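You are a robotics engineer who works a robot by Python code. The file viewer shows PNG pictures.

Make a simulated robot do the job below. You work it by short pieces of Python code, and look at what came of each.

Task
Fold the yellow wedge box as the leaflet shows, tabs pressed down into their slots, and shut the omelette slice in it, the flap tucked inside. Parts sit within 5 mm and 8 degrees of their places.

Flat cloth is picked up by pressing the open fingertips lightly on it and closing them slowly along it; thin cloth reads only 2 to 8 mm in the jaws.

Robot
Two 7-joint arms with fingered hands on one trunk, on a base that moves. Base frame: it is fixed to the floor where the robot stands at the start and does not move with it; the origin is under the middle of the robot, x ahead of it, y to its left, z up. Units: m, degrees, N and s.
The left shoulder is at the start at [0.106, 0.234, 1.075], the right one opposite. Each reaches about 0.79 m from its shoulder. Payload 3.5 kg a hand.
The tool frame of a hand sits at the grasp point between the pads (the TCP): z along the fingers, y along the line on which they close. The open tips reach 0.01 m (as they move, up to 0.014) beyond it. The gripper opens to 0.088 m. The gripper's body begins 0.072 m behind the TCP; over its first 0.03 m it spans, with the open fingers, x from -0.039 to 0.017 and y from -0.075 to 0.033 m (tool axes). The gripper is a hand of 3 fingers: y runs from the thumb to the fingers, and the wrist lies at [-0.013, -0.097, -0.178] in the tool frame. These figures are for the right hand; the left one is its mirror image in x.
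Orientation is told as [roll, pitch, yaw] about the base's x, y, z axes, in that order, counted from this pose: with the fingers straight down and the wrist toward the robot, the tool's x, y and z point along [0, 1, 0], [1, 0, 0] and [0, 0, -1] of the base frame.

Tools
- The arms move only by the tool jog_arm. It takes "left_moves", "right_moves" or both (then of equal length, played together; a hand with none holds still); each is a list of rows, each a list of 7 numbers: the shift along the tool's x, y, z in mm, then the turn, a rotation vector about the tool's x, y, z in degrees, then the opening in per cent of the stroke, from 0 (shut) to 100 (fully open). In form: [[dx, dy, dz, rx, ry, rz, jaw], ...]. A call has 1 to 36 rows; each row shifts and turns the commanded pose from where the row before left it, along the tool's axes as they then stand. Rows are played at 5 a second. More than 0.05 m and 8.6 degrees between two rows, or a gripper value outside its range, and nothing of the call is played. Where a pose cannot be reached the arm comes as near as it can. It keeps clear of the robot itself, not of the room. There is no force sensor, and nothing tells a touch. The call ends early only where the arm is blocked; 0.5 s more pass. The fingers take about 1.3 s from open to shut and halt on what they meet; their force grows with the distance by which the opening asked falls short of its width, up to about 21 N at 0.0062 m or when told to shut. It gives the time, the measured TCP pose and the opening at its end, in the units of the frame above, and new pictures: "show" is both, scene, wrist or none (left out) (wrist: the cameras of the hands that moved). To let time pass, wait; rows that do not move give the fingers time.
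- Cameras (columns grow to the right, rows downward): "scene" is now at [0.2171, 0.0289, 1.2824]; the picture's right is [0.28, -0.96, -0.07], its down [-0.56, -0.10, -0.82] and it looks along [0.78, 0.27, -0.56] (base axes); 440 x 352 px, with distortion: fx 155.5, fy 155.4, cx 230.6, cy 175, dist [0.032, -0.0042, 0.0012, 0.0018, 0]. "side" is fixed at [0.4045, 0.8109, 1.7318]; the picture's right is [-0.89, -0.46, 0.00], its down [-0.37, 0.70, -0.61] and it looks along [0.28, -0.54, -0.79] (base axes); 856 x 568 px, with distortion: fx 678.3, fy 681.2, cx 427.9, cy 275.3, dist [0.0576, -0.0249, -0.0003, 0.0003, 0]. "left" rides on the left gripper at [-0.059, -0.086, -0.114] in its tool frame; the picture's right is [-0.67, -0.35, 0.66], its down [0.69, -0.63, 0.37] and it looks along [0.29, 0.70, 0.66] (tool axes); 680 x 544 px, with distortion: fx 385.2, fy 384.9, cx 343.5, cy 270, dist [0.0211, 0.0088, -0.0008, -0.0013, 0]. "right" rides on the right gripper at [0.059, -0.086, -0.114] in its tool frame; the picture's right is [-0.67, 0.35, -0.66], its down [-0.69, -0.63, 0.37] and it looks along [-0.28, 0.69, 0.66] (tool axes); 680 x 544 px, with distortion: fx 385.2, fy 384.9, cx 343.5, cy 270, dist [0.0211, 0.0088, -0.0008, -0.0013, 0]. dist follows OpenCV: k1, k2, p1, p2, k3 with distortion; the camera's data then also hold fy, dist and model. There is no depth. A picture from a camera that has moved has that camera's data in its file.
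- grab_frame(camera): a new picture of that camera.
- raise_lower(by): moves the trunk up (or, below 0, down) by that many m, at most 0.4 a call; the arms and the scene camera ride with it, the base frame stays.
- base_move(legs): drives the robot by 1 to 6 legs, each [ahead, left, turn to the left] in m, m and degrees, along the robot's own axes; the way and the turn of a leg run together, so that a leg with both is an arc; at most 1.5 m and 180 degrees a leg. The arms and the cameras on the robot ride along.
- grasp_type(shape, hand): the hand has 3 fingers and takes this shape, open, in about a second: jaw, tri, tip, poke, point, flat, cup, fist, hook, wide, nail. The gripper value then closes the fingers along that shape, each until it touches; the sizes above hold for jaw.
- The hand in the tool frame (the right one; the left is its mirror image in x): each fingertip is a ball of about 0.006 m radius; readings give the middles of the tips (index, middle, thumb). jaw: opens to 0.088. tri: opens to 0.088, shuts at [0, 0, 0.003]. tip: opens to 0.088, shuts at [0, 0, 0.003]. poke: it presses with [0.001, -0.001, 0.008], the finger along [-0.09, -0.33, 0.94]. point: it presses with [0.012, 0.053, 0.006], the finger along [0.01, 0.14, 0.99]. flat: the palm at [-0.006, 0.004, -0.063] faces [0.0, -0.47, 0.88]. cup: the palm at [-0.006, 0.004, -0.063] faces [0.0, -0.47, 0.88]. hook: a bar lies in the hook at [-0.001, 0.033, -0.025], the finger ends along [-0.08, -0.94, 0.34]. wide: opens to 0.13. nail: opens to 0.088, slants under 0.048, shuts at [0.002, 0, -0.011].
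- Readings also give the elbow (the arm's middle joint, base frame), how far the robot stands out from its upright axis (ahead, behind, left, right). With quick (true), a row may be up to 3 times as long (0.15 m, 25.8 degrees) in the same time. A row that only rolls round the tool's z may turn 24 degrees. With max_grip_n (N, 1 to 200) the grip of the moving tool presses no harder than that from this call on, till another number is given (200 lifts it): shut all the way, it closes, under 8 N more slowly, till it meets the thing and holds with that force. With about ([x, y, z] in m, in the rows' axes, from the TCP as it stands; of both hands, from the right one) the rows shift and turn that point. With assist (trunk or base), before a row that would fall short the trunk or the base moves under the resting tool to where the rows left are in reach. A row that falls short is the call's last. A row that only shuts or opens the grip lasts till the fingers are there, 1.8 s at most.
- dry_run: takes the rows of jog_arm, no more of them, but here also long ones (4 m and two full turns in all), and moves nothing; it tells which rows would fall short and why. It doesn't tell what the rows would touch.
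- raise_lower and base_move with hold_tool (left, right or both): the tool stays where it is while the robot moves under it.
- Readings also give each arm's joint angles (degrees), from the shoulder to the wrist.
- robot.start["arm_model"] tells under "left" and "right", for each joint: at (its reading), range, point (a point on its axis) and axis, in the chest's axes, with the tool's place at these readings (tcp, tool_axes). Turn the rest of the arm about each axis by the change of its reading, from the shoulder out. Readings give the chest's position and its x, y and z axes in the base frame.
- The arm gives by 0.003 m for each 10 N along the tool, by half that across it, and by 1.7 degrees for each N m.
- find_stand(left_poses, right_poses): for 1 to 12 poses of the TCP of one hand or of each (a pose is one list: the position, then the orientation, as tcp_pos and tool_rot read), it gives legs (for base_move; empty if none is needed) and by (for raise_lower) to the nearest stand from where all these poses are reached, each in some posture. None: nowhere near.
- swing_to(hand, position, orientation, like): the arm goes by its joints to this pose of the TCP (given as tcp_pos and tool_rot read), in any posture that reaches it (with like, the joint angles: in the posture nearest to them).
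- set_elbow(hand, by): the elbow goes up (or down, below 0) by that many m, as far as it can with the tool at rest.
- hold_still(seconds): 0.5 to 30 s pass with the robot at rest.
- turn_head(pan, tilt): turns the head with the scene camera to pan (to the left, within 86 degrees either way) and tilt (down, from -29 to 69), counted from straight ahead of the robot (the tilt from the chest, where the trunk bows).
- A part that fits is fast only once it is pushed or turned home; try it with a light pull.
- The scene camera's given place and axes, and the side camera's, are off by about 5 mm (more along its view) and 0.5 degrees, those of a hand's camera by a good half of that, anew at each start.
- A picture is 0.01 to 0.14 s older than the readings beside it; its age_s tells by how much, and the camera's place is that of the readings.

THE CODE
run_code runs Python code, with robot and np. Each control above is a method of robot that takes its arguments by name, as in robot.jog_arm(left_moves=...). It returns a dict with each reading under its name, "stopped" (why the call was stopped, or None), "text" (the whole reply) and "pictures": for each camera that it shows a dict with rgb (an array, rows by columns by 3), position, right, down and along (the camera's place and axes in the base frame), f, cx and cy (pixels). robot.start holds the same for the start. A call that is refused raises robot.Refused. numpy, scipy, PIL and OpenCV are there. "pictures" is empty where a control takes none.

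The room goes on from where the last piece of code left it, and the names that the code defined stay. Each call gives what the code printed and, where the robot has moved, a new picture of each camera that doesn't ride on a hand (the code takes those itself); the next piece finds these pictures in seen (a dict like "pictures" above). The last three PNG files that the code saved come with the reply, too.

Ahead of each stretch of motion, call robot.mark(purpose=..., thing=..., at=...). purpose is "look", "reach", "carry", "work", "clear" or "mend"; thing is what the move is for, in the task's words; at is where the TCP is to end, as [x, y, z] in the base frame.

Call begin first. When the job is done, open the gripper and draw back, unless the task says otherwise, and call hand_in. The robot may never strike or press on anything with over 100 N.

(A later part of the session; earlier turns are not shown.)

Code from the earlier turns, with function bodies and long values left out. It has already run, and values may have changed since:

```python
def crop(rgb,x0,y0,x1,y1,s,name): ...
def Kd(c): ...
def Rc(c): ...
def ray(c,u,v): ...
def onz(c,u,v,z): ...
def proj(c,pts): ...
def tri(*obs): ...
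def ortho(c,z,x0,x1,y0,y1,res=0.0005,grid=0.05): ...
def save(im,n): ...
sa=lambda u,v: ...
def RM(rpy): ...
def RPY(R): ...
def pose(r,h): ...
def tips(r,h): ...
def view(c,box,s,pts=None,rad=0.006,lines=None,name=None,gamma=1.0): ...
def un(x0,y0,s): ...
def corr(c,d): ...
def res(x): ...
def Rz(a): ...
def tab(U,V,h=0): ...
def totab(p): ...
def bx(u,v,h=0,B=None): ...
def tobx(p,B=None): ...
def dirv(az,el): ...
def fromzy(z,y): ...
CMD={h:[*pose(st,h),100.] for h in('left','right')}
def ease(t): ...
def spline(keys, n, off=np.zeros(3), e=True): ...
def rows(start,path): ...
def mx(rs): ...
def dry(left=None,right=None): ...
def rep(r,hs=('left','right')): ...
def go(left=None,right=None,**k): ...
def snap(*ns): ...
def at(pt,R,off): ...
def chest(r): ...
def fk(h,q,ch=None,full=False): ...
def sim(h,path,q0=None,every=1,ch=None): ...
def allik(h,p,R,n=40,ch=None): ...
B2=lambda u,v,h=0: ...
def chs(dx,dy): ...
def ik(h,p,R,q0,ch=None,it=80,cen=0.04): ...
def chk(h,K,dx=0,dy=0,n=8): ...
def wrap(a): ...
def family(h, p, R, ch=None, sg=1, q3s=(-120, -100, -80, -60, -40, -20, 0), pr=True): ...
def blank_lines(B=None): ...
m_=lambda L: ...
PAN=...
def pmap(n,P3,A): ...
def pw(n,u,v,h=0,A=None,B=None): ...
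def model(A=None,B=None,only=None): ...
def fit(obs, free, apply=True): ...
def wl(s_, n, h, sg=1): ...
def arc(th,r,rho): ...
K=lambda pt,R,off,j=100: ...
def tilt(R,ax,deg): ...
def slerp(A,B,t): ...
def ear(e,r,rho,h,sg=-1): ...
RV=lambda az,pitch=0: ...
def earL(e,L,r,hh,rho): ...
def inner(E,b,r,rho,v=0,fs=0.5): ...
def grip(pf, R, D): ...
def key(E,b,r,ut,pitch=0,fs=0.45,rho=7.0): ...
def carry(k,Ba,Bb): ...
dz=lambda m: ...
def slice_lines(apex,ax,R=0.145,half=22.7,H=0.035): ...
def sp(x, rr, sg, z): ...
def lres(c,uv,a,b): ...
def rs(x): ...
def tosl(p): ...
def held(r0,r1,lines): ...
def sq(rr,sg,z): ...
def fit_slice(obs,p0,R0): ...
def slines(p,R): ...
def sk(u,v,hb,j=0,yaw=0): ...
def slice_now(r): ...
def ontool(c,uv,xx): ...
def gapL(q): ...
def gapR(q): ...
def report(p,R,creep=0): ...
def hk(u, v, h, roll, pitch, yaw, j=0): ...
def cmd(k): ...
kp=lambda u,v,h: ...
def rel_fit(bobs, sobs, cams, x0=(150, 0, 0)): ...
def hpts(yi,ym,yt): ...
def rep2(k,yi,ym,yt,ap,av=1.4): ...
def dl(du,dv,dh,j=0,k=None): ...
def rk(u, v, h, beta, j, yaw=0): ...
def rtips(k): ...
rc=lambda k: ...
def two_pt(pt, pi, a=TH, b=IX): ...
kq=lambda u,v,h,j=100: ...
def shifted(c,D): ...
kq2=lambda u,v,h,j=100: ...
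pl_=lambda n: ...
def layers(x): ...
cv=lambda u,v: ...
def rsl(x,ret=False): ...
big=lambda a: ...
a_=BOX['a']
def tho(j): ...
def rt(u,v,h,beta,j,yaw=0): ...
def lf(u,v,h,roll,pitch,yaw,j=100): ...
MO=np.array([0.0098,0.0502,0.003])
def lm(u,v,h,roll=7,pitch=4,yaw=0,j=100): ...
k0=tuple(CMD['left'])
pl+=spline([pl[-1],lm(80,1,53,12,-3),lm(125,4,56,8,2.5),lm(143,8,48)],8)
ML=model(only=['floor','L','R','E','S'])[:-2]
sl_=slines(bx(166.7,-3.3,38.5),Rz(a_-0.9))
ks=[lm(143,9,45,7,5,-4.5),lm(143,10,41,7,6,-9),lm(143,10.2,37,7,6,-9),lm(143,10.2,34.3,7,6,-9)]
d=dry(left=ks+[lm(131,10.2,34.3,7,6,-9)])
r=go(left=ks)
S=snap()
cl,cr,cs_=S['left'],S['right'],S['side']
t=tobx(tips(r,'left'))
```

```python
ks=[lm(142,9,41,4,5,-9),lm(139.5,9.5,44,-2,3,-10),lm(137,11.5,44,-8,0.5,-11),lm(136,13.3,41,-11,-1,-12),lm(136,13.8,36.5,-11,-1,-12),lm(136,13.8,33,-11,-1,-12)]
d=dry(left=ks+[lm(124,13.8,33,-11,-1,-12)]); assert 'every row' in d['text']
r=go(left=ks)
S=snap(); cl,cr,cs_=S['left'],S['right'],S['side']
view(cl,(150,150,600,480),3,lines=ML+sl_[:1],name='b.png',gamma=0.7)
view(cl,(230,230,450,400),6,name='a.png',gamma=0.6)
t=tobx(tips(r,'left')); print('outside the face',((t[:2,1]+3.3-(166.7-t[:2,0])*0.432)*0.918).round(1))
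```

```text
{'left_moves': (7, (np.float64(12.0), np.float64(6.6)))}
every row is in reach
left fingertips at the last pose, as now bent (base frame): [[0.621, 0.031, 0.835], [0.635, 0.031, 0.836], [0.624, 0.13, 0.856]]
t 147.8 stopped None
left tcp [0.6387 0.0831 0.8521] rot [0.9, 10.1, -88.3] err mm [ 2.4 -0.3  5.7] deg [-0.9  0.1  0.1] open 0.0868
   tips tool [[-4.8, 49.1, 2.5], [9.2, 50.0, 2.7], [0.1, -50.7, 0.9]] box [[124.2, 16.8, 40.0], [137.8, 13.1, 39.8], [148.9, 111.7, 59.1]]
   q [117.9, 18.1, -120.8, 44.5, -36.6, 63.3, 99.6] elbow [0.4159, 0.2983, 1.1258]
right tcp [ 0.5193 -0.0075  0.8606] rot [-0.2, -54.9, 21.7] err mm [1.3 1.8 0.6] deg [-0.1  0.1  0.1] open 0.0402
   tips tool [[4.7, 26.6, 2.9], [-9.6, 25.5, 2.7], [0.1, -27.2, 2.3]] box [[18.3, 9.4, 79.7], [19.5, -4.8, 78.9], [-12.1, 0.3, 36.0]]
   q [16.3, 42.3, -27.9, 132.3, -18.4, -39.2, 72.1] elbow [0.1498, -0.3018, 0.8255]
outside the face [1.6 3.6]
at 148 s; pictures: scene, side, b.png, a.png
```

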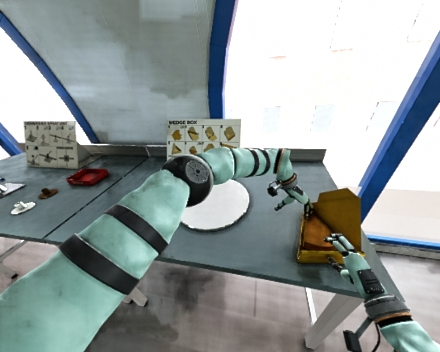

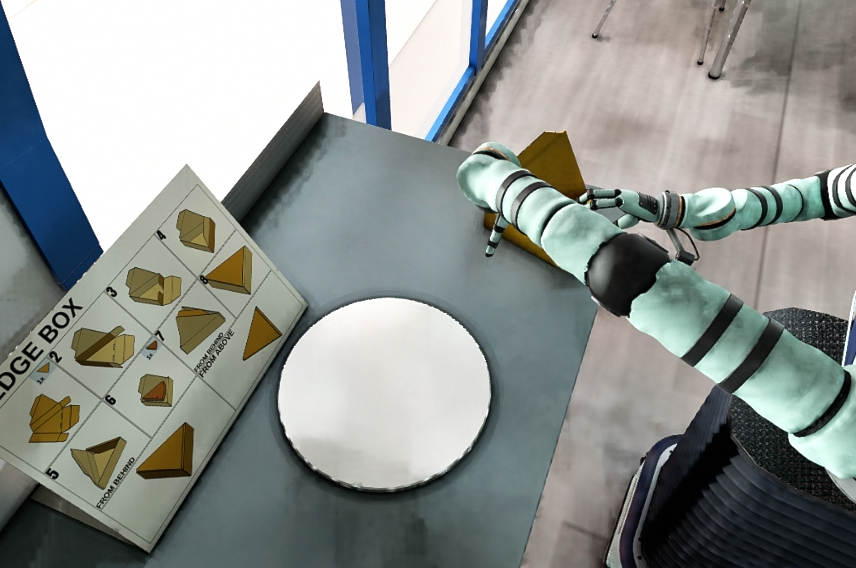

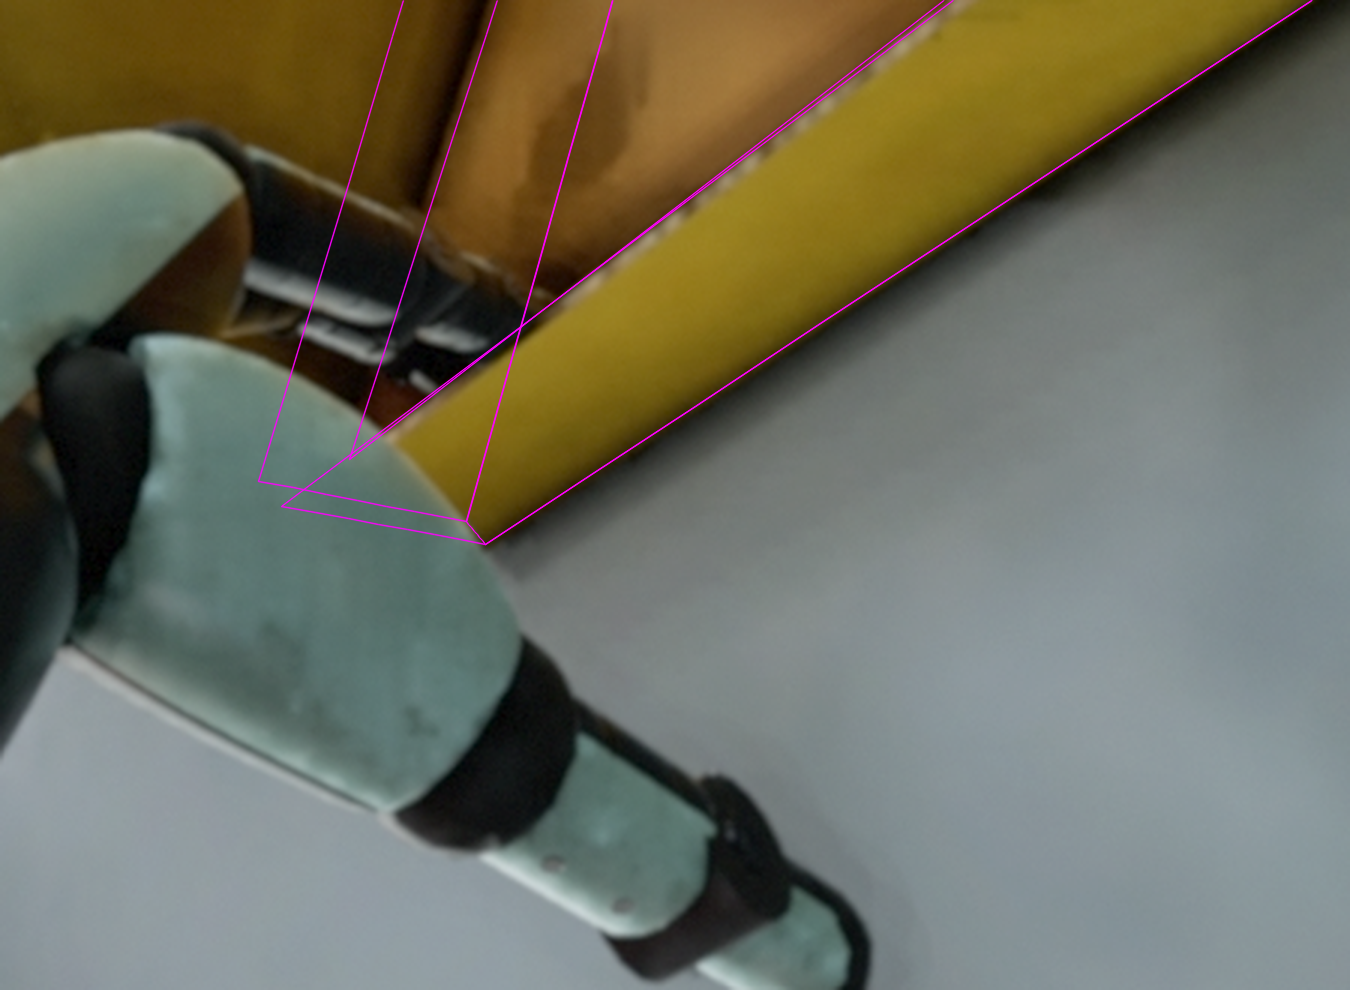

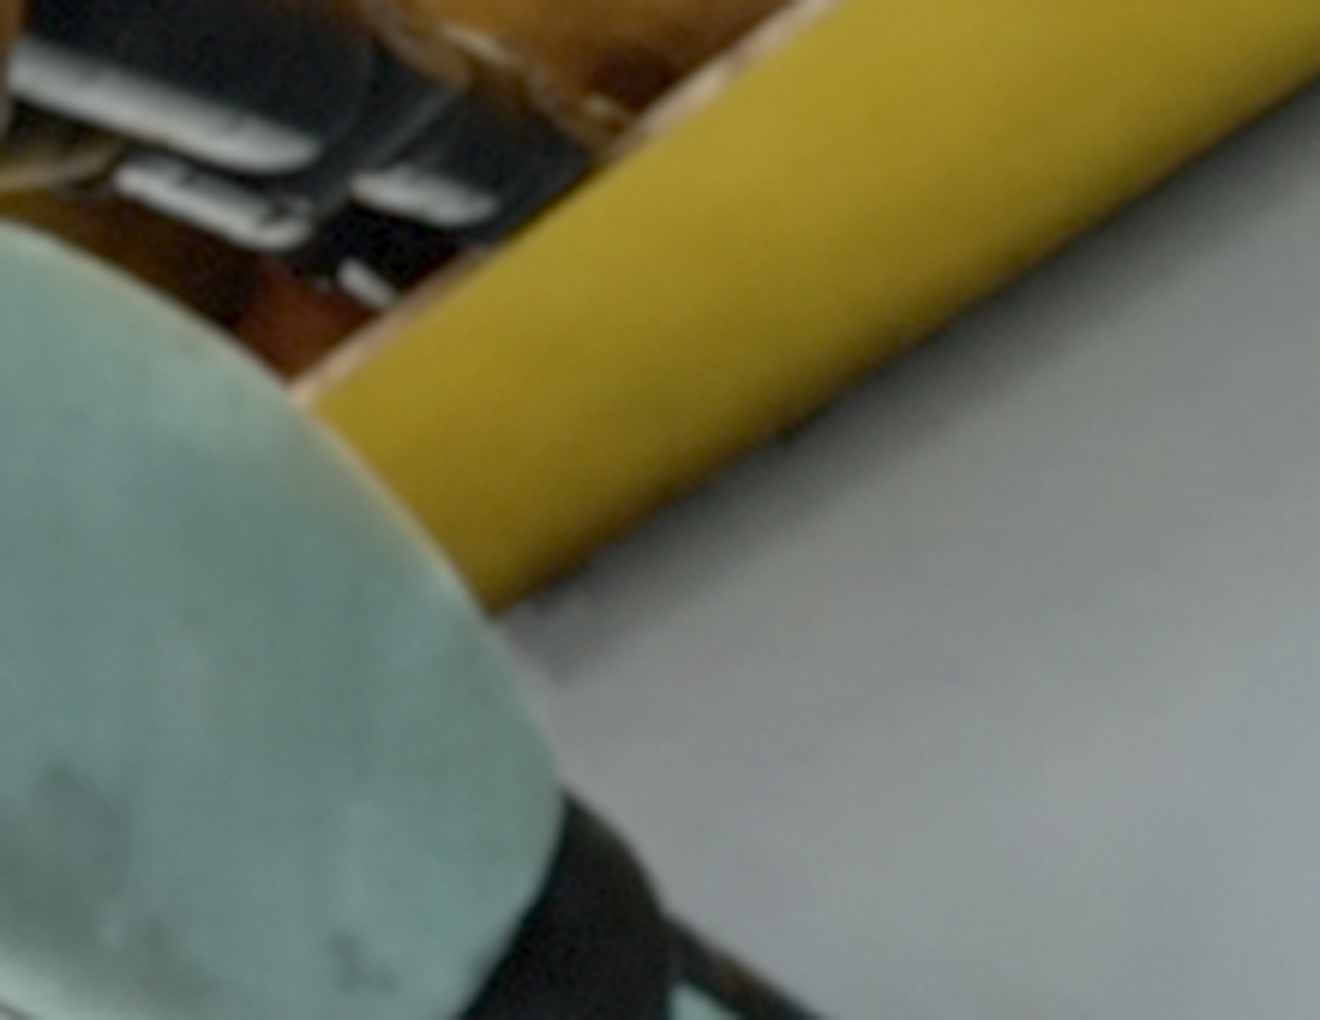

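```python
ks=[lm(133.5,13.8,33,-11,-1,-12),lm(130,13.8,33,-11,-1,-12),lm(126.5,13.8,33,-11,-1,-12),lm(124,13.8,33,-11,-1,-12)]
r=go(left=ks)
S=snap(); cl,cr,cs_=S['left'],S['right'],S['side']
view(cl,(150,0,680,420),2.6,lines=ML+sl_[:1],name='b.png',gamma=0.7)
view(cs_,(470,120,620,290),7,lines=sl_[:1],name='c.png',gamma=0.75)
view(S['scene'],(280,180,380,280),10,lines=sl_[:1],name='a.png',gamma=0.75)
```

```text
t 149.0 stopped None
left tcp [0.6293 0.0813 0.8519] rot [1.2, 9.9, -87.8] err mm [4.7 0.7 5.5] deg [-1.1 -0.2  0.6] open 0.0869
   tips tool [[-3.5, 49.3, 1.9], [8.7, 49.0, 3.7], [0.1, -50.7, 0.9]] box [[116.3, 16.5, 40.5], [128.4, 14.7, 39.0], [138.9, 112.3, 58.7]]
   q [119.5, 20.3, -120.8, 50.9, -36.1, 58.5, 103.2] elbow [0.4134, 0.3064, 1.1404]
right tcp [ 0.5195 -0.0076  0.8604] rot [-0.2, -54.9, 21.7] err mm [1.5 1.7 0.4] deg [-0.1  0.1  0.1] open 0.0406
   tips tool [[4.7, 26.6, 2.9], [-9.6, 25.5, 2.7], [0.1, -27.2, 2.3]] box [[18.5, 9.3, 79.5], [19.7, -5.0, 78.7], [-12.0, 0.2, 35.8]]
   q [16.3, 42.4, -27.9, 132.4, -18.3, -39.3, 72.1] elbow [0.1498, -0.3018, 0.8255]
at 149 s; pictures: scene, side, b.png, c.png, a.png
```

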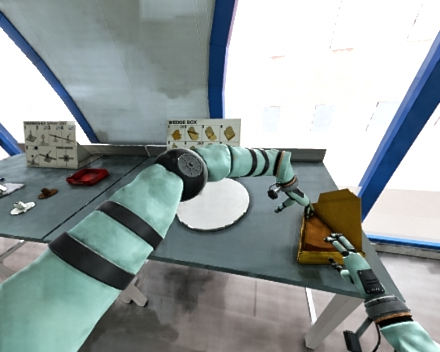

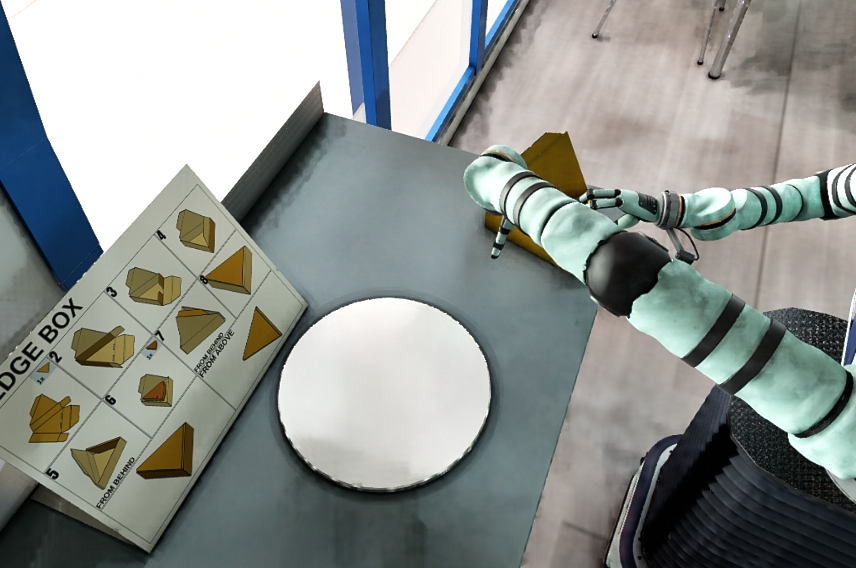

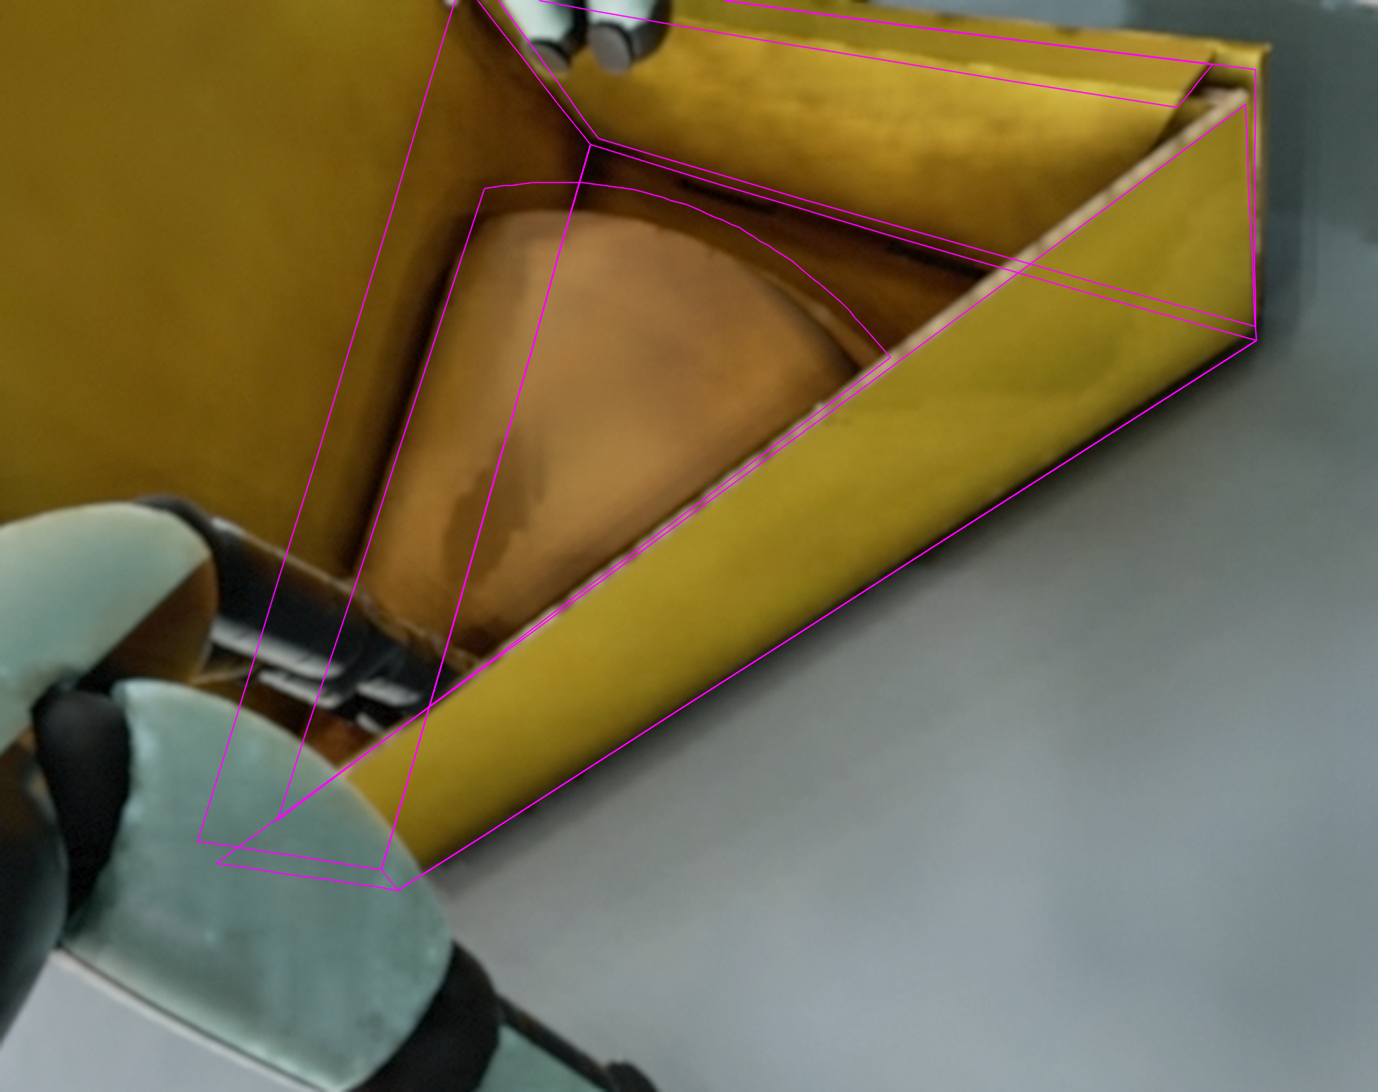

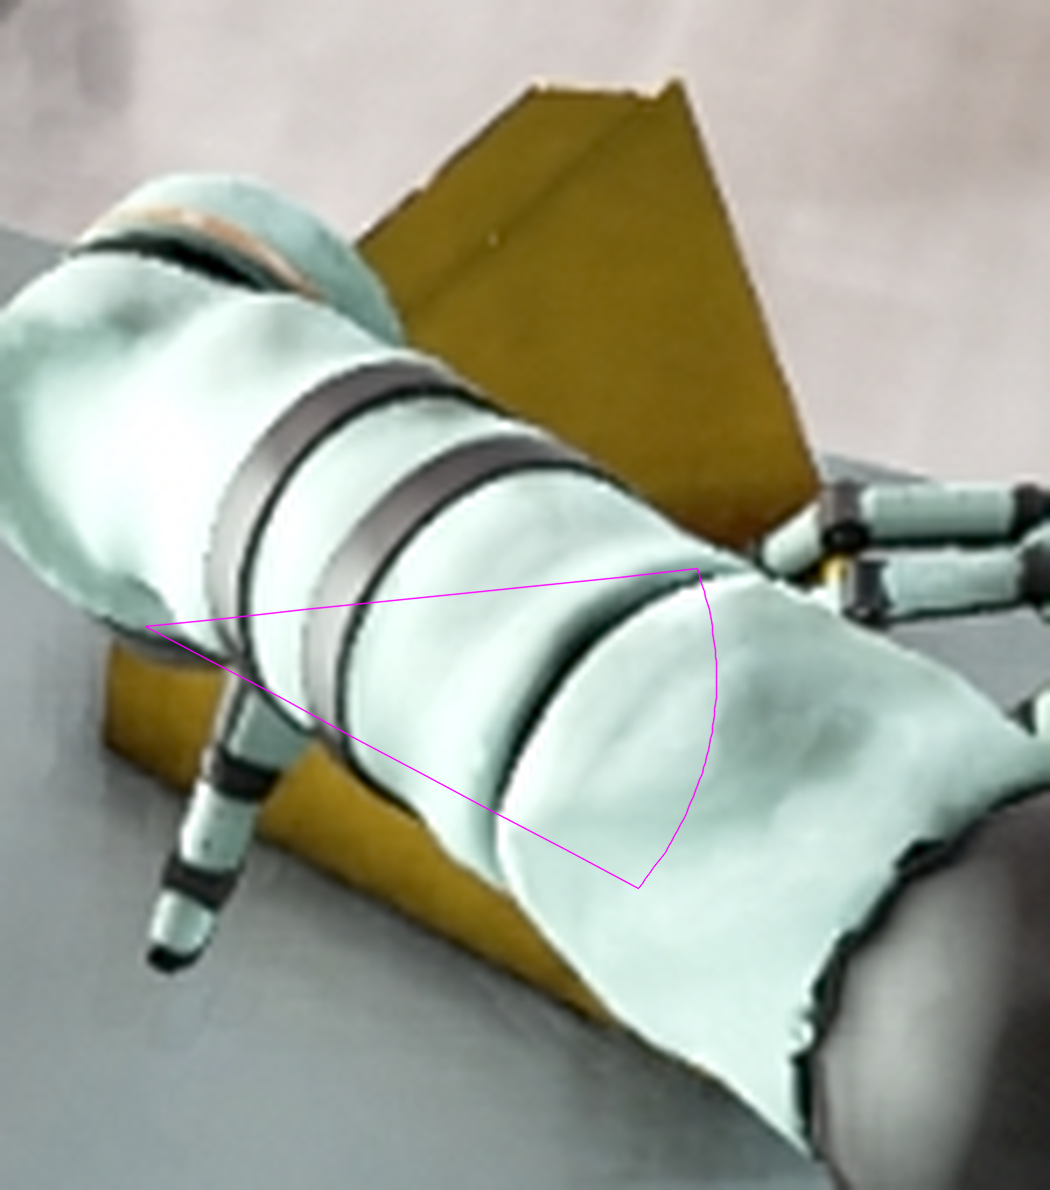

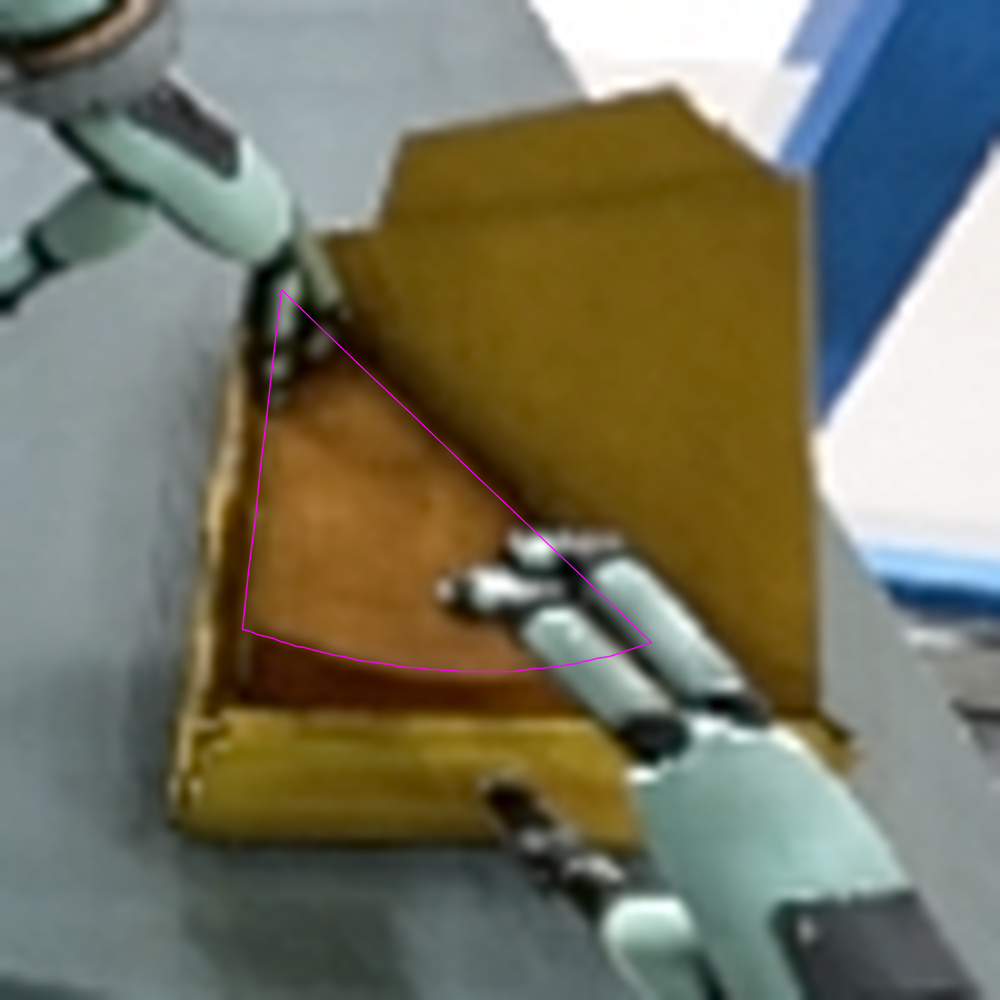

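```python
import inspect
print(PAN)
S=snap()
print(S.keys())
view(S['left'],(0,0,680,544),2,name='a.png')
view(S['right'],(0,0,680,544),2,name='b.png')
c=S['side']; print(proj(c,bx(90,0,30)))
u0,v0=proj(c,bx(90,0,30))[0].astype(int)
view(c,(u0-130,v0-130,u0+130,v0+110),5,name='c.png')
```

```text
{'floor': (None, None, None, [(0, 81.8), (175, 3.8), (175, -3.8), (0, -81.8)]), 'L': ('floor', (0, 81.8), (175, 3.8), [(0, 81.8), (175, 3.8), (196.2, 51.8), (21.2, 129.7)]), 'R': ('floor', (175, -3.8), (0, -81.8), [(0, -81.8), (175, -3.8), (196.8, -53.0), (21.8, -130.0)]), 'eL': ('L', (0, 81.8), (21.2, 129.7), [(0.2, 82.3), (20.4, 128.3), (-21.6, 145.3), (-38.2, 143.6), (-54.3, 106.6)]), 'eR': ('R', (21.2, -129.7), (0, -81.8), [(0.2, -82.3), (20.4, -128.3), (-21.6, -145.3), (-38.2, -143.6), (-54.3, -106.6)]), 'lid': ('R', (196.8, -53.0), (27.5, -127.5), [(197.5, -54.5), (27.9, -126.5), (138.1, -226.9)]), 'flap': ('lid', (185.1, -97.9), (140.9, -223), [(185.1, -97.9), (202.8, -128.3), (171.6, -216.6), (140.9, -223)]), 'E': ('floor', (-2, -81), (-2, 81), [(-2, 80.3), (-55.2, 80.3), (-55.2, -80.3), (-2, -80.3)]), 'S': ('E', (-55.2, -75), (-55.2, 75), [(-55.2, 75.5), (-60.9, 75.5), (-60.9, -75.5), (-55.2, -75.5)]), 'I': ('S', (-60.9, -75), (-60.9, 75), [(-60.9, 75.7), (-112, 53.2), (-112, 42.4), (-114.2, 42.4), (-114.2, 17.9), (-112, 17.9), (-112, -17.9), (-114.2, -17.9), (-114.2, -42.4), (-112, -42.4), (-112, -53.2), (-60.9, -75.7)])}
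dict_keys(['left', 'right', 'side', 'scene'])
[[532.2556 221.1201]]
at 149 s; pictures: a.png, b.png, c.png
```

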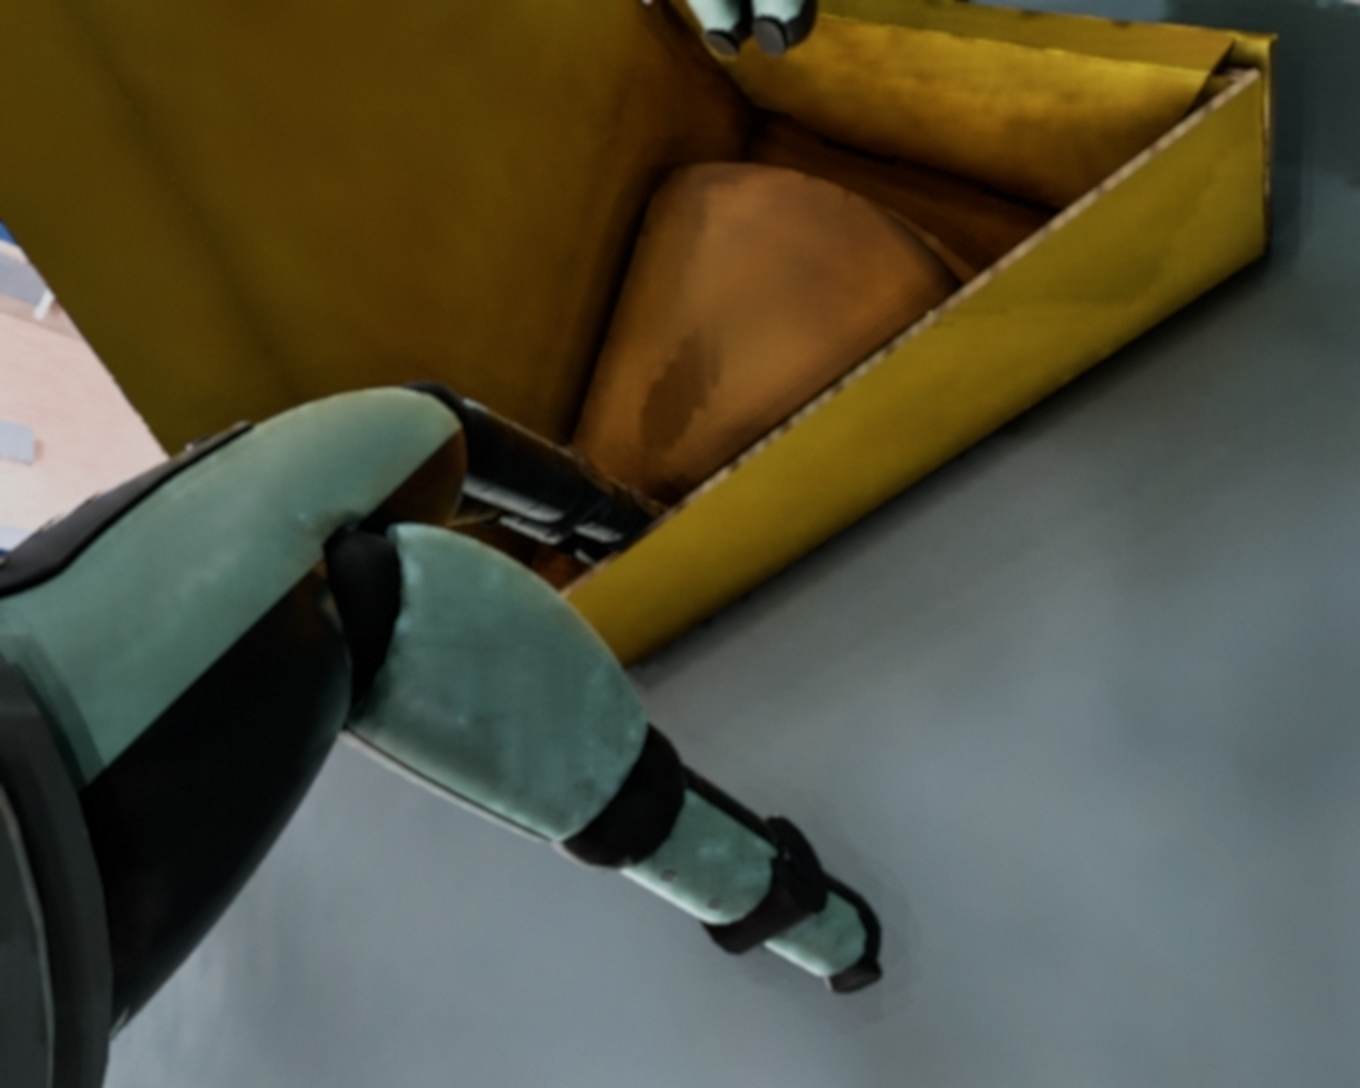

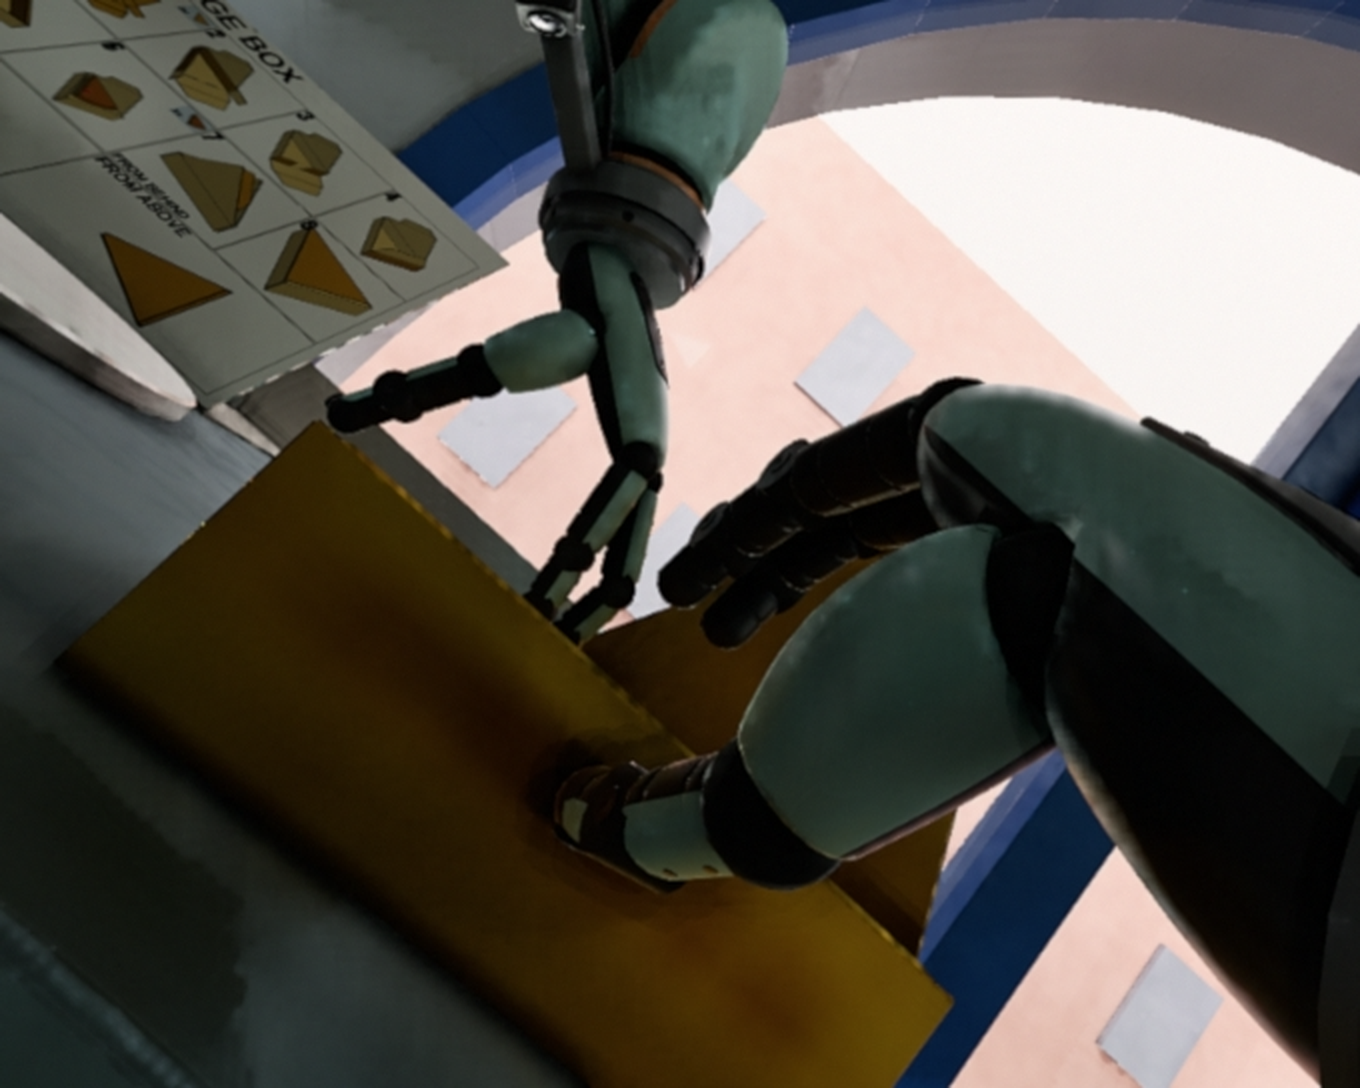

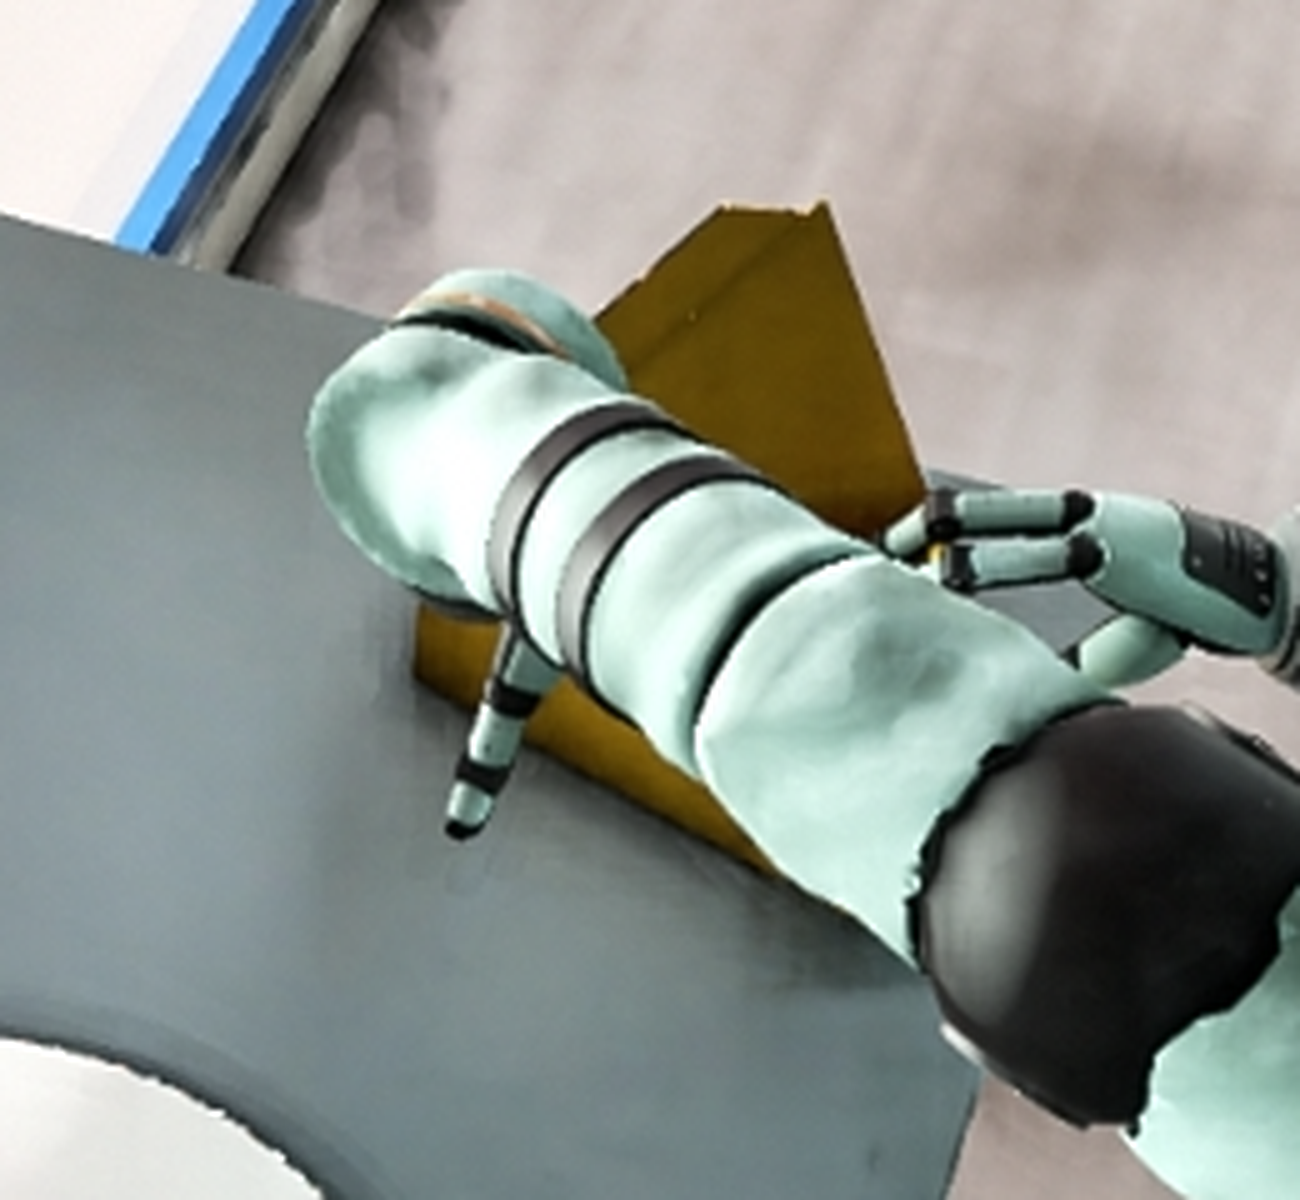

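```python
cl=S['left']; cr=S['right']; cs=S['side']
U=un(0,0,2)
obs=[(cl,U(1267,256),'floor',(0,81.8)),(cl,U(1276,37),'E',(-55.2,80.3)),(cl,U(1258,72),'L',(21.2,129.7)),
     (cl,U(640,662),'floor',((0,81.8),(175,3.8))),(cl,U(950,450),'floor',((0,81.8),(175,3.8))),
     (cr,U(318,421),'E',(-55.2,80.3)),(cr,U(953,1000),'E',(-55.2,-80.3)),(cr,U(55,662),'E',(-2,80.3))]
A,B=fit(obs,['x','y','a'],apply=False)
view(cl,(250,0,680,340),3,lines=model(A,B,only=['floor','L','R','E','S','I'])+slines(bx(164,-3.3,37.7,B),Rz(B['a']-0.9)),name='a.png',gamma=0.6)
view(cl,(250,0,680,340),3,name='b.png',gamma=0.6)
view(S['scene'],(220,120,400,280),7,name='c.png',gamma=0.7)
```

```text
res [  0.7  -2.1  -3.    1.3   1.8  -2.9 -10.4  -1.2   1.5  -7.1  -1.   -7.5   6.2 -12.2]
box [ 0.5142 -0.0118  0.801 ] table [[ 43.6 149.7   0.5]
 [ 43.4 149.7   0.5]
 [ 43.6 149.7   0.5]] a 11.6 {'L': 90.4, 'R': 90.7, 'eL': 114.0, 'eR': 114.0, 'lid': -5.6, 'flap': 0.0, 'E': 88.3, 'S': 85.0, 'I': 95.0}
at 149 s; pictures: a.png, b.png, c.png
```

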